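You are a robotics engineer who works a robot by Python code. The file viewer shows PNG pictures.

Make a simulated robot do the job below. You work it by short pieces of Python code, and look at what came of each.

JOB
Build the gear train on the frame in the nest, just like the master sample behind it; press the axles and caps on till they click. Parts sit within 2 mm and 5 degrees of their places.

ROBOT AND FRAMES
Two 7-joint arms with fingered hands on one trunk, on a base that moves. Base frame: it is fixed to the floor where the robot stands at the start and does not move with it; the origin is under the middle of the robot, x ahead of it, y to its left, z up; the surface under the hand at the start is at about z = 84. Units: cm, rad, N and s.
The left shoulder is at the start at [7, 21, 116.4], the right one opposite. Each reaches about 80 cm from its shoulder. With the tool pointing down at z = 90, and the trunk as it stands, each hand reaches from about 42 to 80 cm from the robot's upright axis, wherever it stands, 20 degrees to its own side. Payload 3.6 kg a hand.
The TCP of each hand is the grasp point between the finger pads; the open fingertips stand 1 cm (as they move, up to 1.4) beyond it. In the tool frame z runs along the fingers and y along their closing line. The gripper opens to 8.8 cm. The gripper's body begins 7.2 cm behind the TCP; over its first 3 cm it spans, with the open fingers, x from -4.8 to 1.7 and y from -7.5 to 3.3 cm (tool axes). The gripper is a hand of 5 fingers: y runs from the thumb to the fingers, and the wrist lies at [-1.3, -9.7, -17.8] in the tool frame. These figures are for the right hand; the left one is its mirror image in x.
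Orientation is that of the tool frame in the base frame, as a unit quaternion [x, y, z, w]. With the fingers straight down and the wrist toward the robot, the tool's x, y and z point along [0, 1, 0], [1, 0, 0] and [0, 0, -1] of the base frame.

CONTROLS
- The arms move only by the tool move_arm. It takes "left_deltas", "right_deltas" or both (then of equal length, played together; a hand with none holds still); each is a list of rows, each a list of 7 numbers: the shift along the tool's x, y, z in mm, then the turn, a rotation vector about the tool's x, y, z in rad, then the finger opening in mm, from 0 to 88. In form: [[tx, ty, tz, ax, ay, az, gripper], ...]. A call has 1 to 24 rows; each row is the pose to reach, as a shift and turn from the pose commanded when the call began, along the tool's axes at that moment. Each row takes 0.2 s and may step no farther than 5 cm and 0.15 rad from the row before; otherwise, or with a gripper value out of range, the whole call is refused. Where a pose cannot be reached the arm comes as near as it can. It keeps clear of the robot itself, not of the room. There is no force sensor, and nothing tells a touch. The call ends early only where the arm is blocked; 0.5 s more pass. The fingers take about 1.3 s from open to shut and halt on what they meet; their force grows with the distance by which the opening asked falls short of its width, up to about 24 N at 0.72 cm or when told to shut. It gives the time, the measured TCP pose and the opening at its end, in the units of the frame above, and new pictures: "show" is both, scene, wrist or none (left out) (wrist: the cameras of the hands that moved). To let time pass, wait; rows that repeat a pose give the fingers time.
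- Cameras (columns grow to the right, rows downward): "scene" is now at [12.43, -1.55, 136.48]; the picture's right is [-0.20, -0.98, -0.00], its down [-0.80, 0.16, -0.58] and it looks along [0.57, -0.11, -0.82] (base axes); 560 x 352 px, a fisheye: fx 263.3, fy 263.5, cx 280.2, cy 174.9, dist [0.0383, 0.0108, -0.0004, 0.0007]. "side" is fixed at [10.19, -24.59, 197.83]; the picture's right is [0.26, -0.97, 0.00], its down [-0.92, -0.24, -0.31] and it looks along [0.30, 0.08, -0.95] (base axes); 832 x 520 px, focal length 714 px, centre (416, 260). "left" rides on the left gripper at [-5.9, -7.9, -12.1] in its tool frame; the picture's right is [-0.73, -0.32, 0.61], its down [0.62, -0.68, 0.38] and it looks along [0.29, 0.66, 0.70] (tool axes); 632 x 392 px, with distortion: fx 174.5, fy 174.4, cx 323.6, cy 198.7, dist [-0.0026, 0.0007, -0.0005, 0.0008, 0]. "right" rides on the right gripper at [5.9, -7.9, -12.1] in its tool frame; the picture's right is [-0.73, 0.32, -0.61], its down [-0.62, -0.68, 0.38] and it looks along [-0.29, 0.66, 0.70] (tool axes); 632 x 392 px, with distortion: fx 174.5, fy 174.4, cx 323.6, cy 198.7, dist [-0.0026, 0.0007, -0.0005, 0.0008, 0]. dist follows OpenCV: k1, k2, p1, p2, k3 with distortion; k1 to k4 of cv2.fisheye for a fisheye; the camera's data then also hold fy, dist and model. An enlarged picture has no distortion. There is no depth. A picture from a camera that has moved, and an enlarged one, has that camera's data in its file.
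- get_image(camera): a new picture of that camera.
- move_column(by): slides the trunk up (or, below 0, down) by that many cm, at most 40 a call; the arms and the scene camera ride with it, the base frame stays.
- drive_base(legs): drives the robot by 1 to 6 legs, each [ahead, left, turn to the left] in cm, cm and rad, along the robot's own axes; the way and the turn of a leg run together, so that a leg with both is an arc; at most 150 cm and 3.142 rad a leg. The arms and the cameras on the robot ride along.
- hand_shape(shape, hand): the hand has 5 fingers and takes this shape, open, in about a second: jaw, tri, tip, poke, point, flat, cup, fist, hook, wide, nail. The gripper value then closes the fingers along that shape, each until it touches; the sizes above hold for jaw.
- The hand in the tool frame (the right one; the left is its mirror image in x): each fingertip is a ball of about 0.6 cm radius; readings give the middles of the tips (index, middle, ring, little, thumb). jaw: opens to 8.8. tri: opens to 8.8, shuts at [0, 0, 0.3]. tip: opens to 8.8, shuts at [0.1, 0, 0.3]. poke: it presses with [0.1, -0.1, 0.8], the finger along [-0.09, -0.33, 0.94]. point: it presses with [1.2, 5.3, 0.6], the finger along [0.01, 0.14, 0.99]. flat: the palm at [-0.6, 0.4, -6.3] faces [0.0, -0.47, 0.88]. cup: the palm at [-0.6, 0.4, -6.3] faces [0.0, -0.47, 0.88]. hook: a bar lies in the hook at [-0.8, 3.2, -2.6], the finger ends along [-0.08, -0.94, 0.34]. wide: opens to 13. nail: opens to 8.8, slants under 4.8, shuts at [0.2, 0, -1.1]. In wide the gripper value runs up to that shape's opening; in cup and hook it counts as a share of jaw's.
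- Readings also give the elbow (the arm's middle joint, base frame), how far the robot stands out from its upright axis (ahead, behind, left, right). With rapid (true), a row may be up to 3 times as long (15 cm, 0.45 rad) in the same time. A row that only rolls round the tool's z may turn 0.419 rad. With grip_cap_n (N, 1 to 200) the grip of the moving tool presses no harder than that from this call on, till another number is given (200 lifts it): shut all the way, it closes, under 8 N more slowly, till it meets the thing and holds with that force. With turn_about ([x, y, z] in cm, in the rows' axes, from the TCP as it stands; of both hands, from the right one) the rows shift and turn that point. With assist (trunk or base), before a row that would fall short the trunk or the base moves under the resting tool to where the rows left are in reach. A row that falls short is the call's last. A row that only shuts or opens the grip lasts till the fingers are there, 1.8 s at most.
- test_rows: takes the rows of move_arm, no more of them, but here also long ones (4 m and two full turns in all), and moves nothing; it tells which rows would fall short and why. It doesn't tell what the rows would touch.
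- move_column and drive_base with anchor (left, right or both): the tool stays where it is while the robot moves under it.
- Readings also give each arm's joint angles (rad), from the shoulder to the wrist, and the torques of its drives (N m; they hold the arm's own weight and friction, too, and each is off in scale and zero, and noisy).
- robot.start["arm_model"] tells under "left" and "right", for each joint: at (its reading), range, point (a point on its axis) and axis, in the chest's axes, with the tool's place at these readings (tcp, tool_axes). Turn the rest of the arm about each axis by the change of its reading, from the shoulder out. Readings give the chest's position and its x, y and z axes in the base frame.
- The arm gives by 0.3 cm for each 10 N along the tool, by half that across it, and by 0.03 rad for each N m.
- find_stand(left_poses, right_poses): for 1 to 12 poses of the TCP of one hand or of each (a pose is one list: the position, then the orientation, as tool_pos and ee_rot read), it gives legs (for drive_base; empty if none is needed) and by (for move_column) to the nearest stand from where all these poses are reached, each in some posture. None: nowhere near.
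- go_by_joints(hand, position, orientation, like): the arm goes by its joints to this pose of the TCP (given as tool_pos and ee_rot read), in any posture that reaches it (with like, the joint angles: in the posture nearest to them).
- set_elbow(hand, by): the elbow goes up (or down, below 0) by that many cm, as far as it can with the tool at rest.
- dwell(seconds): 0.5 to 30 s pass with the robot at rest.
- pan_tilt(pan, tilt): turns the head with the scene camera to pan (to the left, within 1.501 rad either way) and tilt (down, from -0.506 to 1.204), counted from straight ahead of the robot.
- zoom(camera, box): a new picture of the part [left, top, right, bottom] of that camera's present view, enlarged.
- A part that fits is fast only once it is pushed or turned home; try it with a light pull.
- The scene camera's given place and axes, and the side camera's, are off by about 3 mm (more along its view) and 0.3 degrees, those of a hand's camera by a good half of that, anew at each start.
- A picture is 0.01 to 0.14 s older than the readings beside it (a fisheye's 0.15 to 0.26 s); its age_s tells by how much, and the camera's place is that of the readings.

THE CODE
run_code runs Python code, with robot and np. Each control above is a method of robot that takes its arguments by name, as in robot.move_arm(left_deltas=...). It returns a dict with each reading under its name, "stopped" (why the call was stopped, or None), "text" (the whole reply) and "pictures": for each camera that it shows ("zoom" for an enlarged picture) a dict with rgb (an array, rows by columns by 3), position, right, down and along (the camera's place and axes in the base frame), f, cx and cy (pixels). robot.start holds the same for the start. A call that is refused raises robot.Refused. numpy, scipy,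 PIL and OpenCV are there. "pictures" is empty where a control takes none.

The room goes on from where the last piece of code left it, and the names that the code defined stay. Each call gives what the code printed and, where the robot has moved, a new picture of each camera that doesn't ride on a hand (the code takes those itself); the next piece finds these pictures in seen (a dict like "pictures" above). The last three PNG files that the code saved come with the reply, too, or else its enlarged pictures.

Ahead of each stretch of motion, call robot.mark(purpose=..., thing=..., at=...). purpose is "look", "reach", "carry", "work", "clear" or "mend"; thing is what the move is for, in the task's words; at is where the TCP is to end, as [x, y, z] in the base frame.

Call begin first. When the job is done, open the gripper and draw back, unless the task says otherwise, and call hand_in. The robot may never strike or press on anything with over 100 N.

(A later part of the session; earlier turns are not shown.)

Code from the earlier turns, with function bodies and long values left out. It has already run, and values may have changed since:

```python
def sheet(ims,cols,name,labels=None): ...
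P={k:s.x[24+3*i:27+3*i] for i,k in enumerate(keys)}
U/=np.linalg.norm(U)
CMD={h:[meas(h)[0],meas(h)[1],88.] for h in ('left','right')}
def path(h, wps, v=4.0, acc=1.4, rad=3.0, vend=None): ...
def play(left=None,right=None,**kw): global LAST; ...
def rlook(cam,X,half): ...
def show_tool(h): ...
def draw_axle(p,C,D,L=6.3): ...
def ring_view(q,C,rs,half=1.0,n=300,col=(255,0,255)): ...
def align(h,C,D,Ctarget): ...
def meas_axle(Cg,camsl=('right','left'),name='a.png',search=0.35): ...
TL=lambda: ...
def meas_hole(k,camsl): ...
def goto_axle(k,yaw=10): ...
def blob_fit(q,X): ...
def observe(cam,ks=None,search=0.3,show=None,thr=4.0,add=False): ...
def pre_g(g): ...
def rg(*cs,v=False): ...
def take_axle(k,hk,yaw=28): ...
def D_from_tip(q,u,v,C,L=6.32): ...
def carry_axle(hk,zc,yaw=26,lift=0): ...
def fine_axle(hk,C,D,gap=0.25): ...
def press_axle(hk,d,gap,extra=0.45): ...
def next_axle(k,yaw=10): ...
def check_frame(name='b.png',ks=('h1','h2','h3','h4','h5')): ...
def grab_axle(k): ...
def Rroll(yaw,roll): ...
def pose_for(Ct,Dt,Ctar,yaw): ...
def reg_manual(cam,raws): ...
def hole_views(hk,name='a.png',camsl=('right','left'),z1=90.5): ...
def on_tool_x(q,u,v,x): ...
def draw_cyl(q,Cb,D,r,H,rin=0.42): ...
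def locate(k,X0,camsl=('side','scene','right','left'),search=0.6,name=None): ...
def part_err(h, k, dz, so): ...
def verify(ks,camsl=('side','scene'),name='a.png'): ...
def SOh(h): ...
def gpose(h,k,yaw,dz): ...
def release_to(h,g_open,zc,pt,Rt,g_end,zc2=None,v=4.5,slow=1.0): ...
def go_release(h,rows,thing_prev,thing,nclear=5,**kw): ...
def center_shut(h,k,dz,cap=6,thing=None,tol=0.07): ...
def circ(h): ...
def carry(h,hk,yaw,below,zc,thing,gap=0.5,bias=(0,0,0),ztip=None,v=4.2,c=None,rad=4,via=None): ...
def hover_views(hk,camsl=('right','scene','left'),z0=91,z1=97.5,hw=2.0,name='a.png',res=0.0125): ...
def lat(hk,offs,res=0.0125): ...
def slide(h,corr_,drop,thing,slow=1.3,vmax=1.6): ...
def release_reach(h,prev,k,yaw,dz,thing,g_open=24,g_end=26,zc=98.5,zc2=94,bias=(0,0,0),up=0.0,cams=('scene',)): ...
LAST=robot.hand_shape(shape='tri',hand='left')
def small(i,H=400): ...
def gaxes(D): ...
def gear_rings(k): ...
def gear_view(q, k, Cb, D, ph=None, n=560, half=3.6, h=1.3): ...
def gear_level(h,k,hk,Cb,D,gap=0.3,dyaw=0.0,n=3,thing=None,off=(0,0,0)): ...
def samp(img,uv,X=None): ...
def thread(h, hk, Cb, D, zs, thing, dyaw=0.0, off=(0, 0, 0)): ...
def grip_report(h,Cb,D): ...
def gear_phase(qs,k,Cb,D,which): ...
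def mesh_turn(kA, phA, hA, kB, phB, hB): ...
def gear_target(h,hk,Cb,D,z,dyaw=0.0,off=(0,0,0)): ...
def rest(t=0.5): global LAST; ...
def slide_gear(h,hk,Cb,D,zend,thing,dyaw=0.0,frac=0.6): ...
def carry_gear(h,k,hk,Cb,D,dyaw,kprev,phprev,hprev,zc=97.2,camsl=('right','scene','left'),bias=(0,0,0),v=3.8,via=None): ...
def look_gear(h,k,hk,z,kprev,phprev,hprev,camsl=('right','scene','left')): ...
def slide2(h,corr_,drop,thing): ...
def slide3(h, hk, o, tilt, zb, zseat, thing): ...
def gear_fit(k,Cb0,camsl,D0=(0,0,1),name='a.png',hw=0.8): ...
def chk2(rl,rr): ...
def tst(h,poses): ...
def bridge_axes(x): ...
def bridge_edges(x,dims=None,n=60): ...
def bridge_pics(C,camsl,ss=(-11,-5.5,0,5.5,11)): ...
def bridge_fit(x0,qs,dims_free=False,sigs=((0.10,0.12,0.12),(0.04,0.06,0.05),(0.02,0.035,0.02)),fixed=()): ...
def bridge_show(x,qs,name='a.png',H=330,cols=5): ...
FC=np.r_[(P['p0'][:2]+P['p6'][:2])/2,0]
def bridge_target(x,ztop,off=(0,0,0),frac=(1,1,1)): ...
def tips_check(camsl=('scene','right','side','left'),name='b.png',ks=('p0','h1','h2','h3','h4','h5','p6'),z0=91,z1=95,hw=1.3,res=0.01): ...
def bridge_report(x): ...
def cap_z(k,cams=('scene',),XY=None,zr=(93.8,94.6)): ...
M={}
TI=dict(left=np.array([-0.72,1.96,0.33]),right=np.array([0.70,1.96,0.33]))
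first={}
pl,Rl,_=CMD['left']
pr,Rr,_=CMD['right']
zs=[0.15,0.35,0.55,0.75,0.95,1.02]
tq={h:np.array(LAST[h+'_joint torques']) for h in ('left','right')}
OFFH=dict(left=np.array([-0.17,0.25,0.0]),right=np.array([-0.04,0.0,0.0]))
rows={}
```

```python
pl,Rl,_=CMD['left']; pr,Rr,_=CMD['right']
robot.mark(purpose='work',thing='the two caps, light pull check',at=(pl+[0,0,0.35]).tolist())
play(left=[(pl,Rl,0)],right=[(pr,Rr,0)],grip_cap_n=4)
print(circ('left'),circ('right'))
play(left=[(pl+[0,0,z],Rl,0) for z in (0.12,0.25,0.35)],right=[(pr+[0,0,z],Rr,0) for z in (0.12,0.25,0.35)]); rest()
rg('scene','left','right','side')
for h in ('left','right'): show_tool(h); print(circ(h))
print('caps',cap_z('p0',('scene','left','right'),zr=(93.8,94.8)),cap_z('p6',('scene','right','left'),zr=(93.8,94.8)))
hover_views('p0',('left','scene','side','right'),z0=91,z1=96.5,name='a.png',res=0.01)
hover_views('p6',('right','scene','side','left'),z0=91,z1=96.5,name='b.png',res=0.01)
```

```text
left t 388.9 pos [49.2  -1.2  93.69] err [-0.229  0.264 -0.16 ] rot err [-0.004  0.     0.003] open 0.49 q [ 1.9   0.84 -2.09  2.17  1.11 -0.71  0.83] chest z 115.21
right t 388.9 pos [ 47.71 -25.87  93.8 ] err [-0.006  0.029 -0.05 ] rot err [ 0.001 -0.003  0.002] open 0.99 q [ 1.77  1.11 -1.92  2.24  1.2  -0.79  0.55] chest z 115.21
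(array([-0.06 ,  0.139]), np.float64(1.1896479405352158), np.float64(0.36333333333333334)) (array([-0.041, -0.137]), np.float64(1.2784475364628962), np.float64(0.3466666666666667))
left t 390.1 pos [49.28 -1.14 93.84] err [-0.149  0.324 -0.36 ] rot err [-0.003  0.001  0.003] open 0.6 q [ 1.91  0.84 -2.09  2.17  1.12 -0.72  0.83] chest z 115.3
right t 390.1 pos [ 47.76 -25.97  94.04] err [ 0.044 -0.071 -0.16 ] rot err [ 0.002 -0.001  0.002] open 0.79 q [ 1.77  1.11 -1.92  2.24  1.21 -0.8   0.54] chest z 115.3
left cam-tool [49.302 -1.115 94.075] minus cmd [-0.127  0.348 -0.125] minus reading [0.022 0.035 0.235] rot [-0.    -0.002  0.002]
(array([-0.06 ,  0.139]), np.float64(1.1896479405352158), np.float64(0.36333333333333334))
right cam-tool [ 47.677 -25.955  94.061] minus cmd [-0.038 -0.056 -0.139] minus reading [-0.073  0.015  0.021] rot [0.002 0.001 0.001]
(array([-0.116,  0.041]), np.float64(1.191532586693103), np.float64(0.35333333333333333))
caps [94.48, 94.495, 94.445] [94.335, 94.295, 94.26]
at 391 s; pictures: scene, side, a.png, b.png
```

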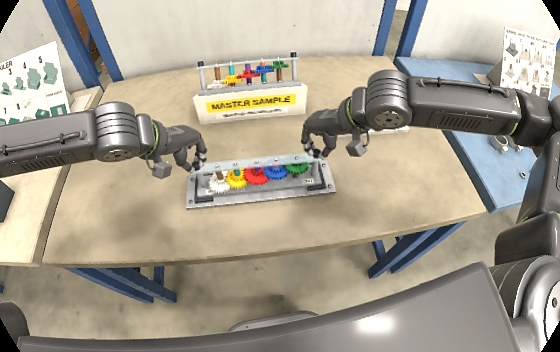

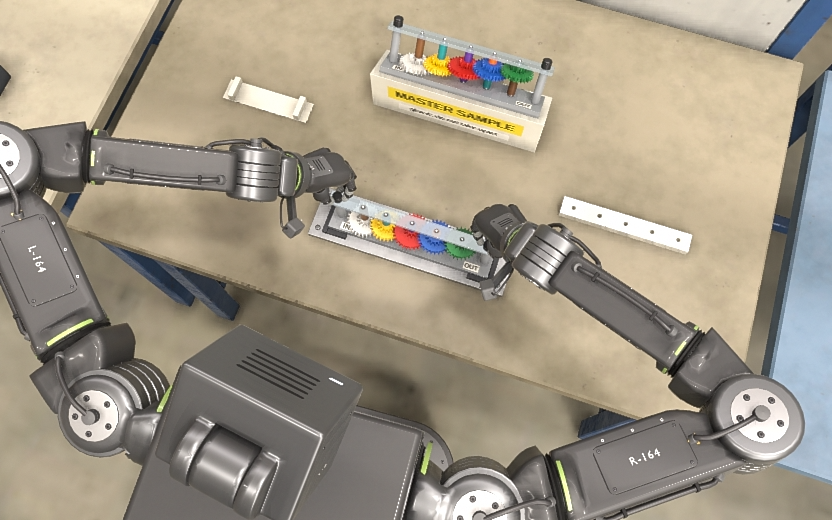

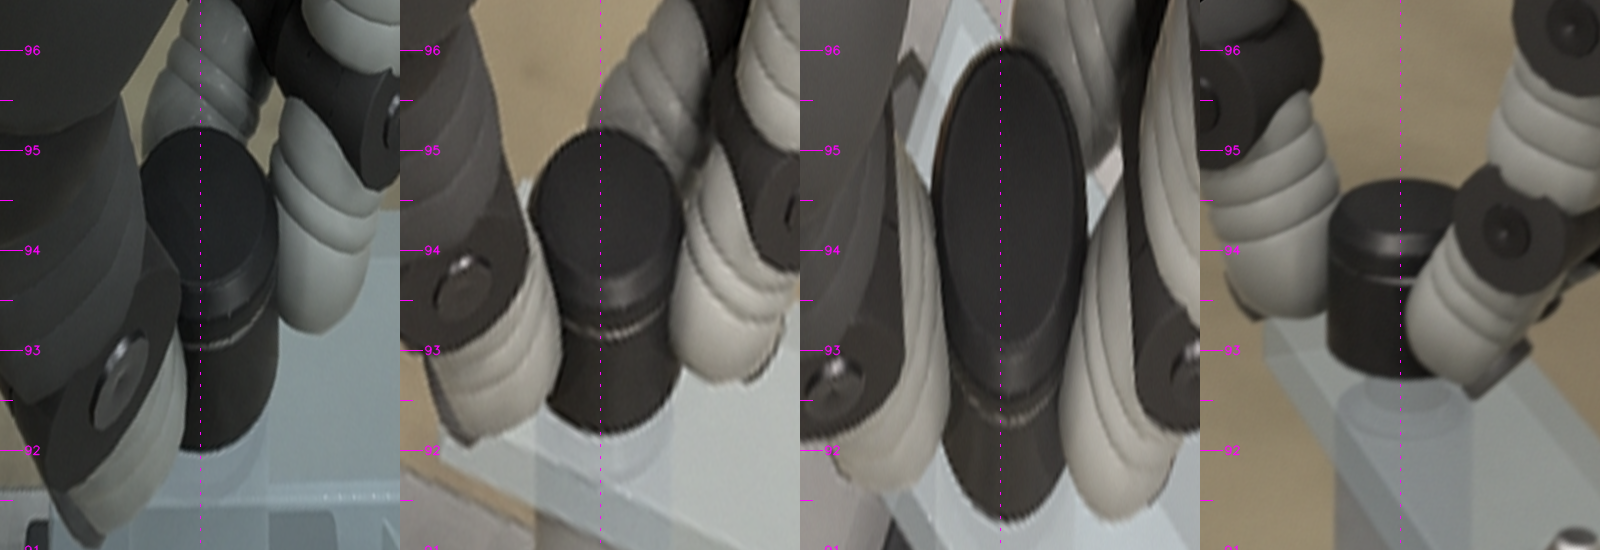

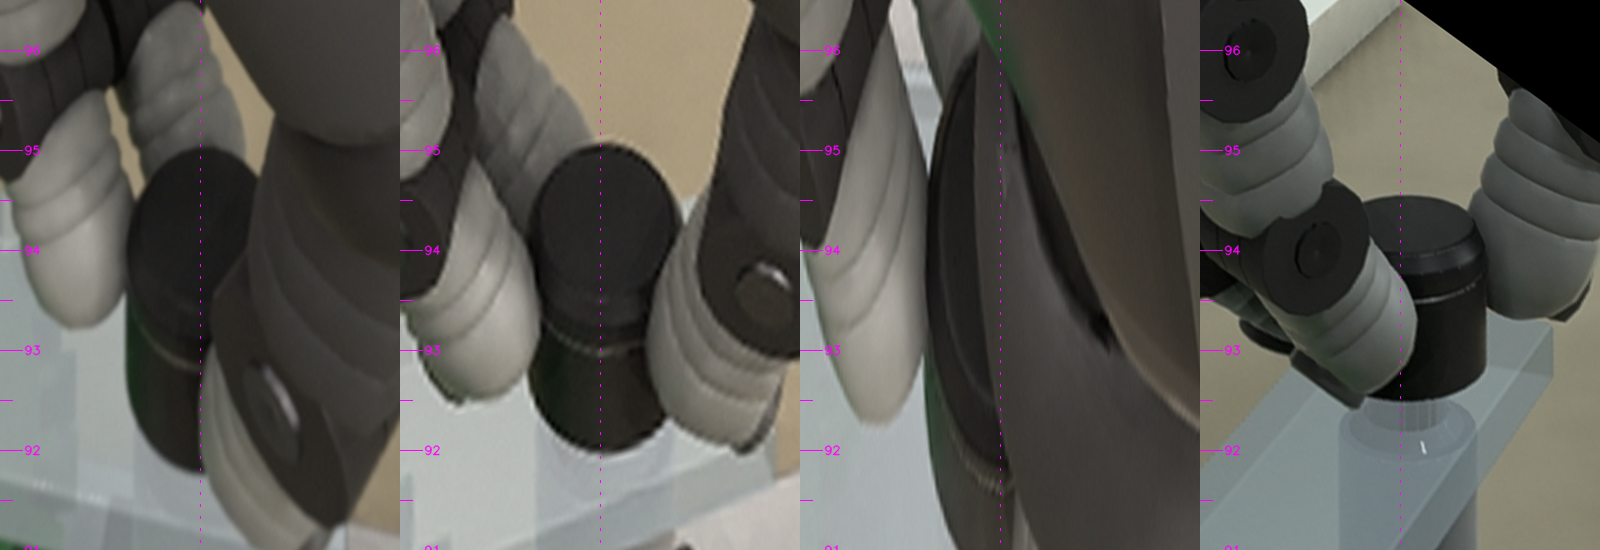

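```python
robot.mark(purpose='work',thing='frame, set back in the nest',at=pl.tolist())
play(left=[(pl+[0,0,z],Rl,0) for z in (0.15,-0.03)],right=[(pr+[0,0,z],Rr,0) for z in (0.15,-0.05)])
el_=np.array([45.5,13.0,103.0]); er_=np.array([44.0,-39.0,103.0])
robot.mark(purpose='clear',thing='finished gear train',at=el_.tolist())
play(left=[(CMD['left'][0],Rl,30)],right=[(CMD['right'][0],Rr,30)],grip_cap_n=200)
rl=path('left',[(CMD['left'][0]+[0,0,5.5],Rl,34),(el_,Rl,70)],v=3.2,acc=1.0,rad=2.5)
rr=path('right',[(CMD['right'][0]+[0,0,5.5],Rr,34),(er_,Rr,70)],v=3.2,acc=1.0,rad=2.5)
if chk2(rl,rr): play(left=rl,right=rr); rest()
rg('scene','left','right','side',v=True)
C=np.r_[FC[:2],89.5]
def big(cc,X,half,H=620): return small(rlook(cc,X,half)['rgb'],H)
sheet([big('scene',C+U*-7,9),big('scene',C+U*7,9),big('side',C,16)],3,'a.png')
Mc=(M['m0']+M['m6'])/2-np.array([2,0,3.5])
sheet([big('scene',Mc+U*-7,9),big('scene',Mc+U*7,9),big('side',Mc,16)],3,'b.png')
```

```text
left t 391.6 pos [49.28 -1.16 93.63] err [-0.149  0.304 -0.19 ] rot err [-0.004  0.     0.003] open 0.51 q [ 1.9   0.84 -2.09  2.17  1.11 -0.71  0.83] chest z 115.17
right t 391.6 pos [ 47.59 -25.88  93.71] err [-0.126  0.019 -0.09 ] rot err [ 0.001 -0.003  0.002] open 0.85 q [ 1.76  1.11 -1.92  2.24  1.2  -0.79  0.55] chest z 115.17
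left t 393.5 pos [49.27 -1.15 93.65] err [-0.159  0.314 -0.17 ] rot err [-0.004  0.     0.003] open 2.93 q [ 1.9   0.84 -2.09  2.17  1.11 -0.71  0.83] chest z 115.23
right t 393.5 pos [ 47.62 -25.85  93.81] err [-0.096  0.049  0.01 ] rot err [ 0.002 -0.001  0.002] open 3.09 q [ 1.76  1.11 -1.92  2.24  1.2  -0.79  0.55] chest z 115.23
left t 395.9 pos [ 45.45  13.21 102.8 ] err [-0.05  0.21 -0.2 ] rot err [-0.005 -0.002  0.003] open 7.26 q [ 2.16  1.4  -2.02  2.26  1.65 -0.97  0.13] chest z 115.68
right t 395.9 pos [ 43.87 -39.07 102.88] err [-0.13 -0.07 -0.12] rot err [ 0.002 -0.001  0.002] open 7.11 q [ 1.95  1.57 -1.76  2.23  1.73 -1.07 -0.07] chest z 115.68
scene reg ['b1', 'b2', 'b3', 'b4'] G world [-0.012 -0.    -0.011] [ 0.007  0.012 -0.024] max 0.01
left reg ['b1', 'b2'] G world [-0.    -0.086  0.04 ] [-0.062 -0.013 -0.029] max 0.009
right reg ['b3', 'b4'] G world [0.017 0.024 0.011] [ 0.025 -0.018 -0.001] max 0.01
side reg ['b2', 'b3', 'b4'] G world [0. 0. 0.] [ 0. -0.  0.] max 0.011
at 396 s; pictures: scene, side
```

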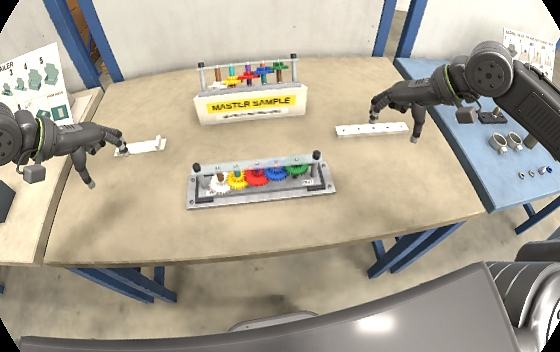

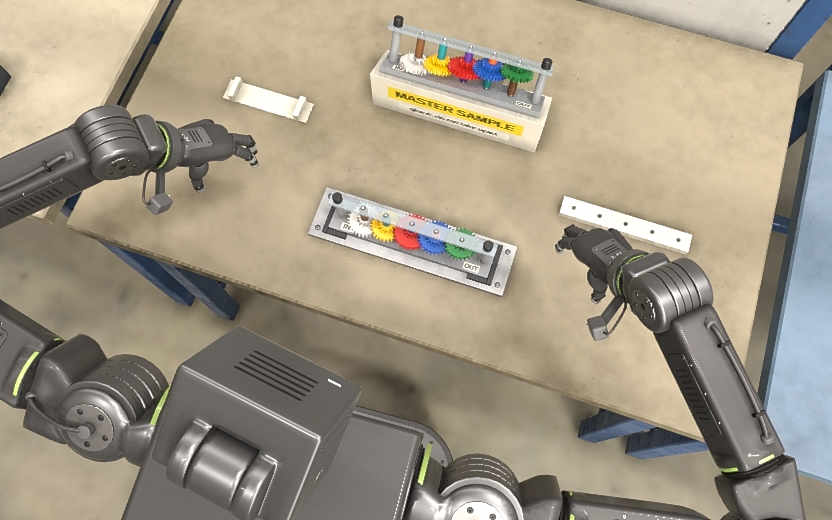

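```python
sheet([big('scene',C+U*-7,9,800),big('scene',C+U*7,9,800),big('scene',Mc+U*-7,9,800),big('scene',Mc+U*7,9,800)],2,'a.png')
sheet([big('side',C,15,560),big('side',Mc,15,560)],2,'b.png')
xs=bridge_fit(np.r_[FC[:2],92.7,0,0,0],bridge_pics(np.r_[FC[:2],92.7],('side','scene','left','right')))
print('caps',cap_z('p0',('scene','left','right')),cap_z('p6',('scene','right','left')))
tips_check(('scene','left','right'),'c.png')
```

```text
bridge [ 48.47  -13.603  92.655] rot deg [-0.19 -2.51 -0.3 ] score 95.0
caps [94.18, 94.15, 94.245] [94.09, 94.125, 94.11]
at 396 s; pictures: a.png, b.png, c.png
```

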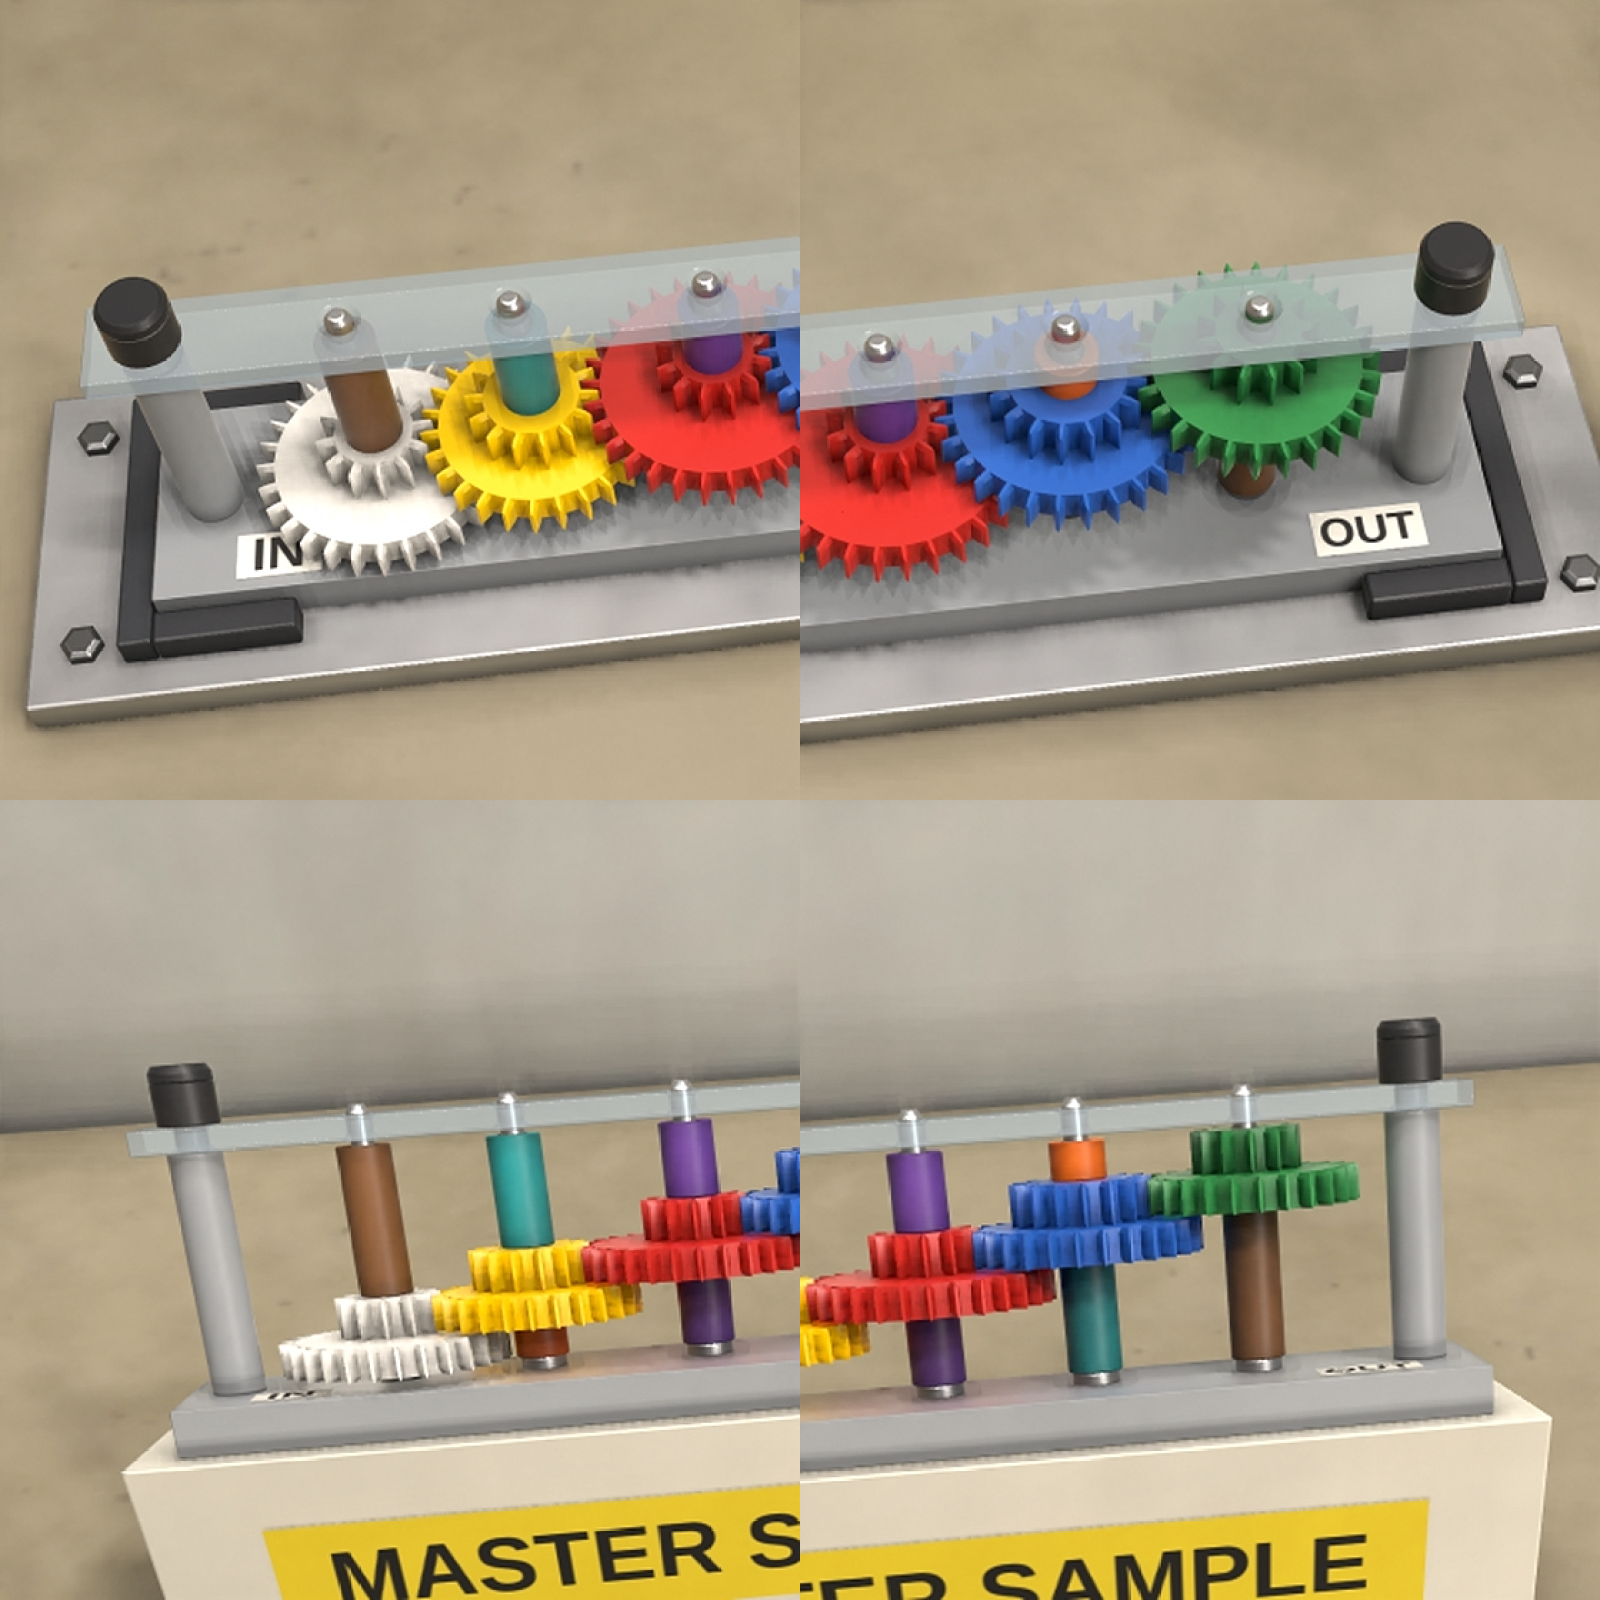

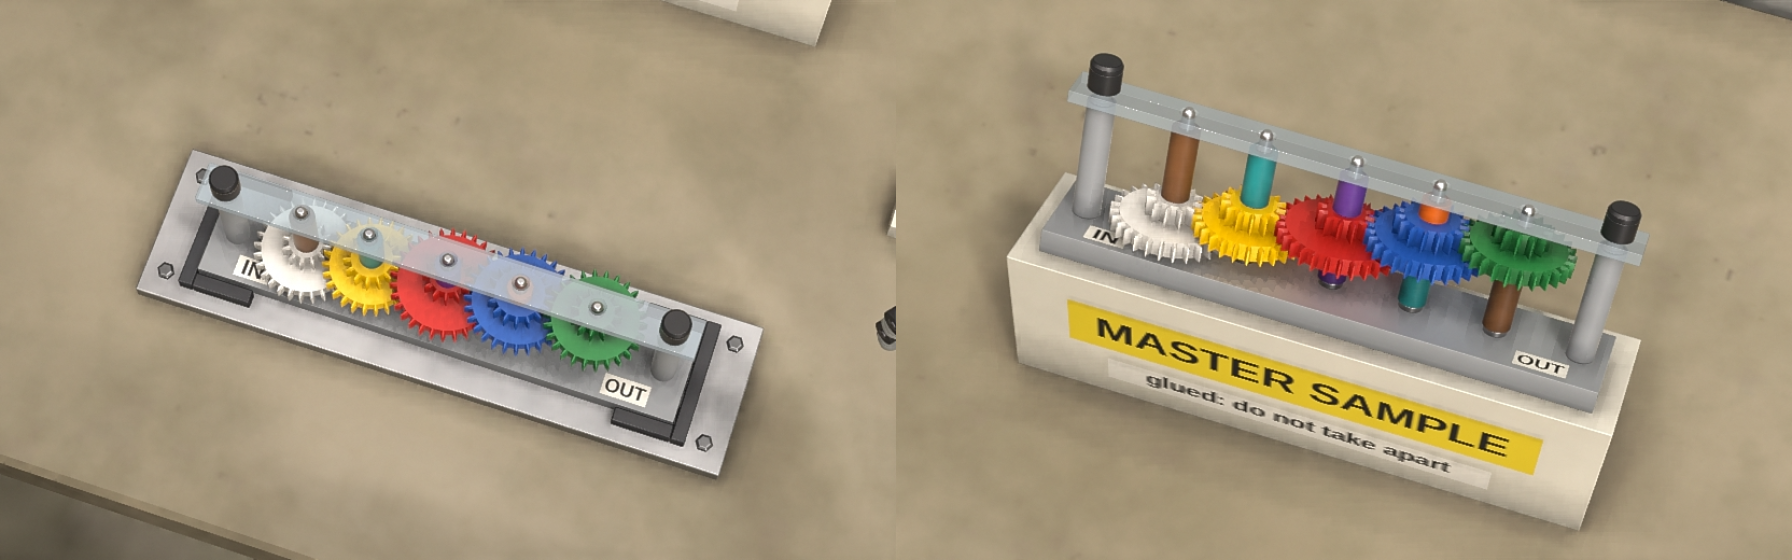

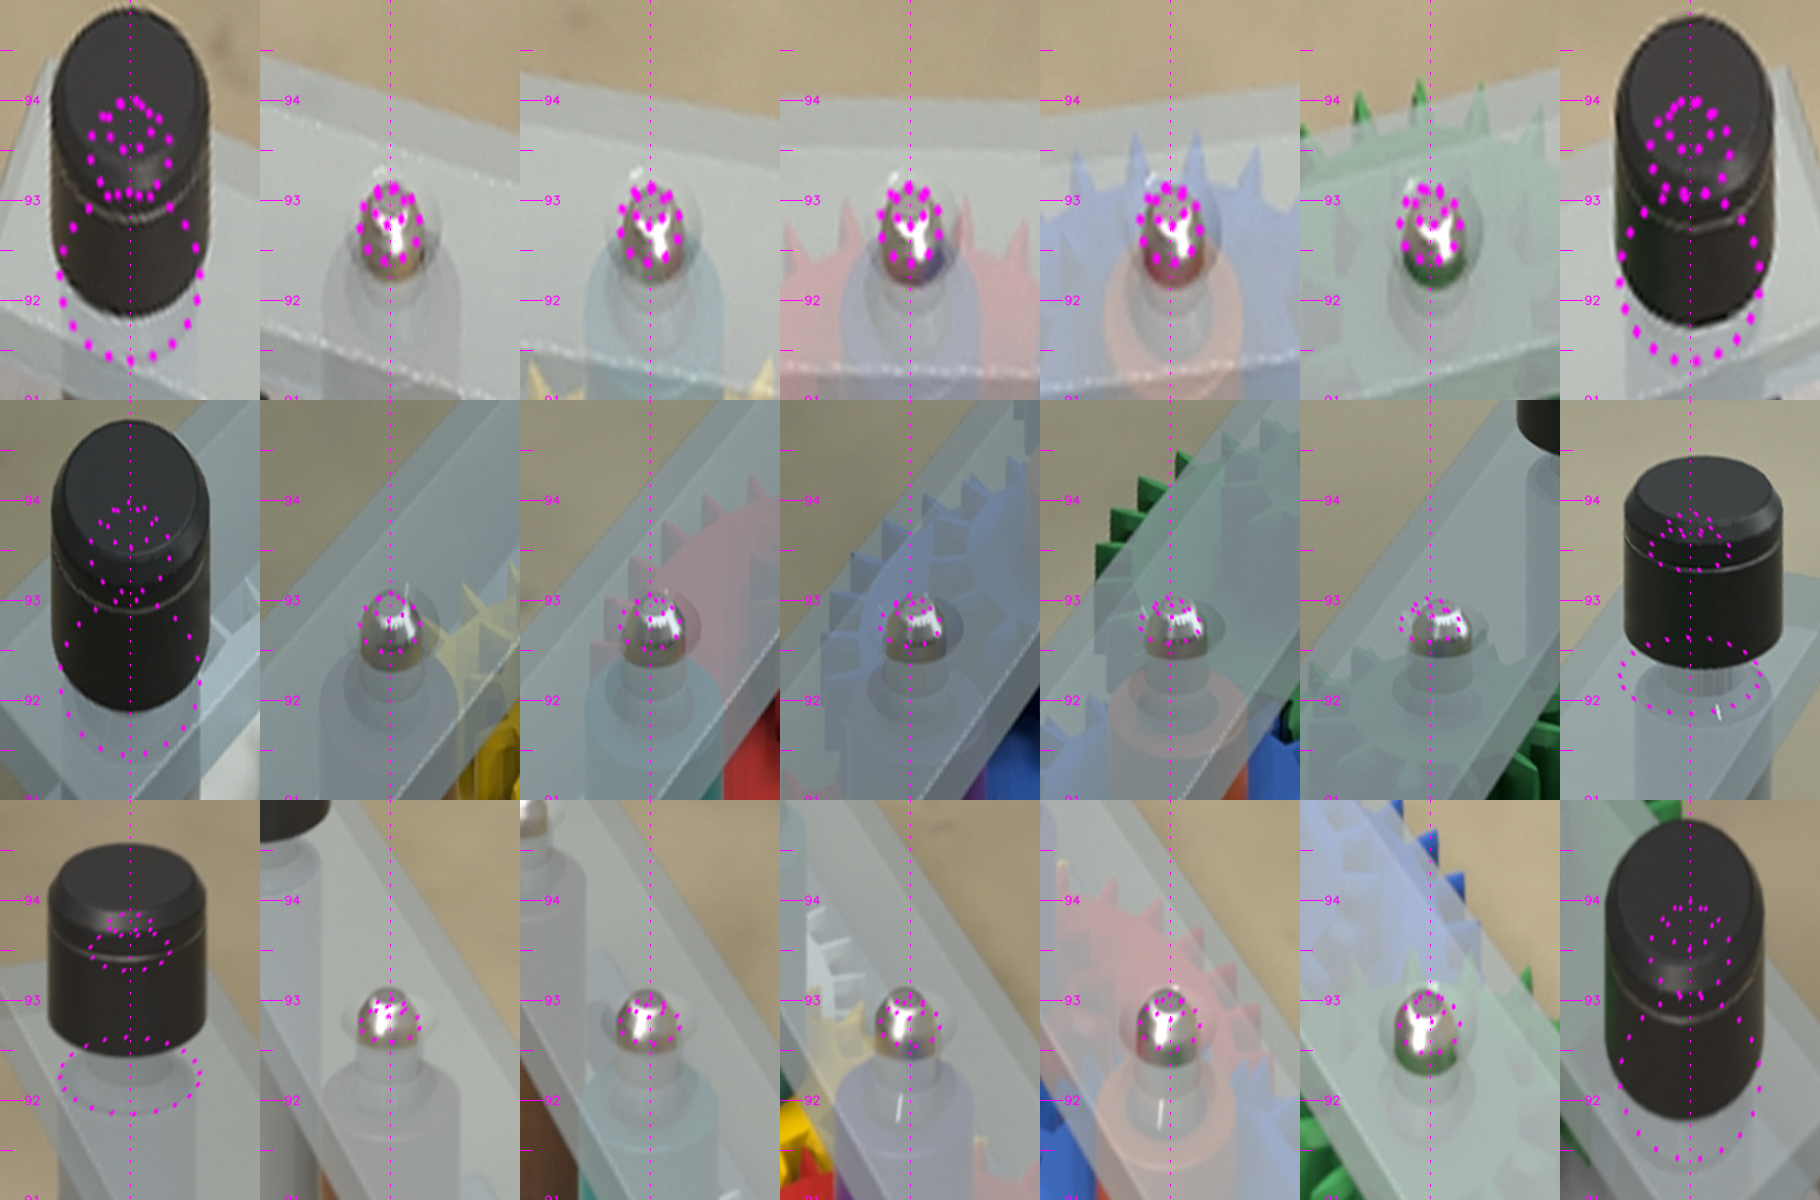

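Request:
hand_in()

```text
Handed in.
```

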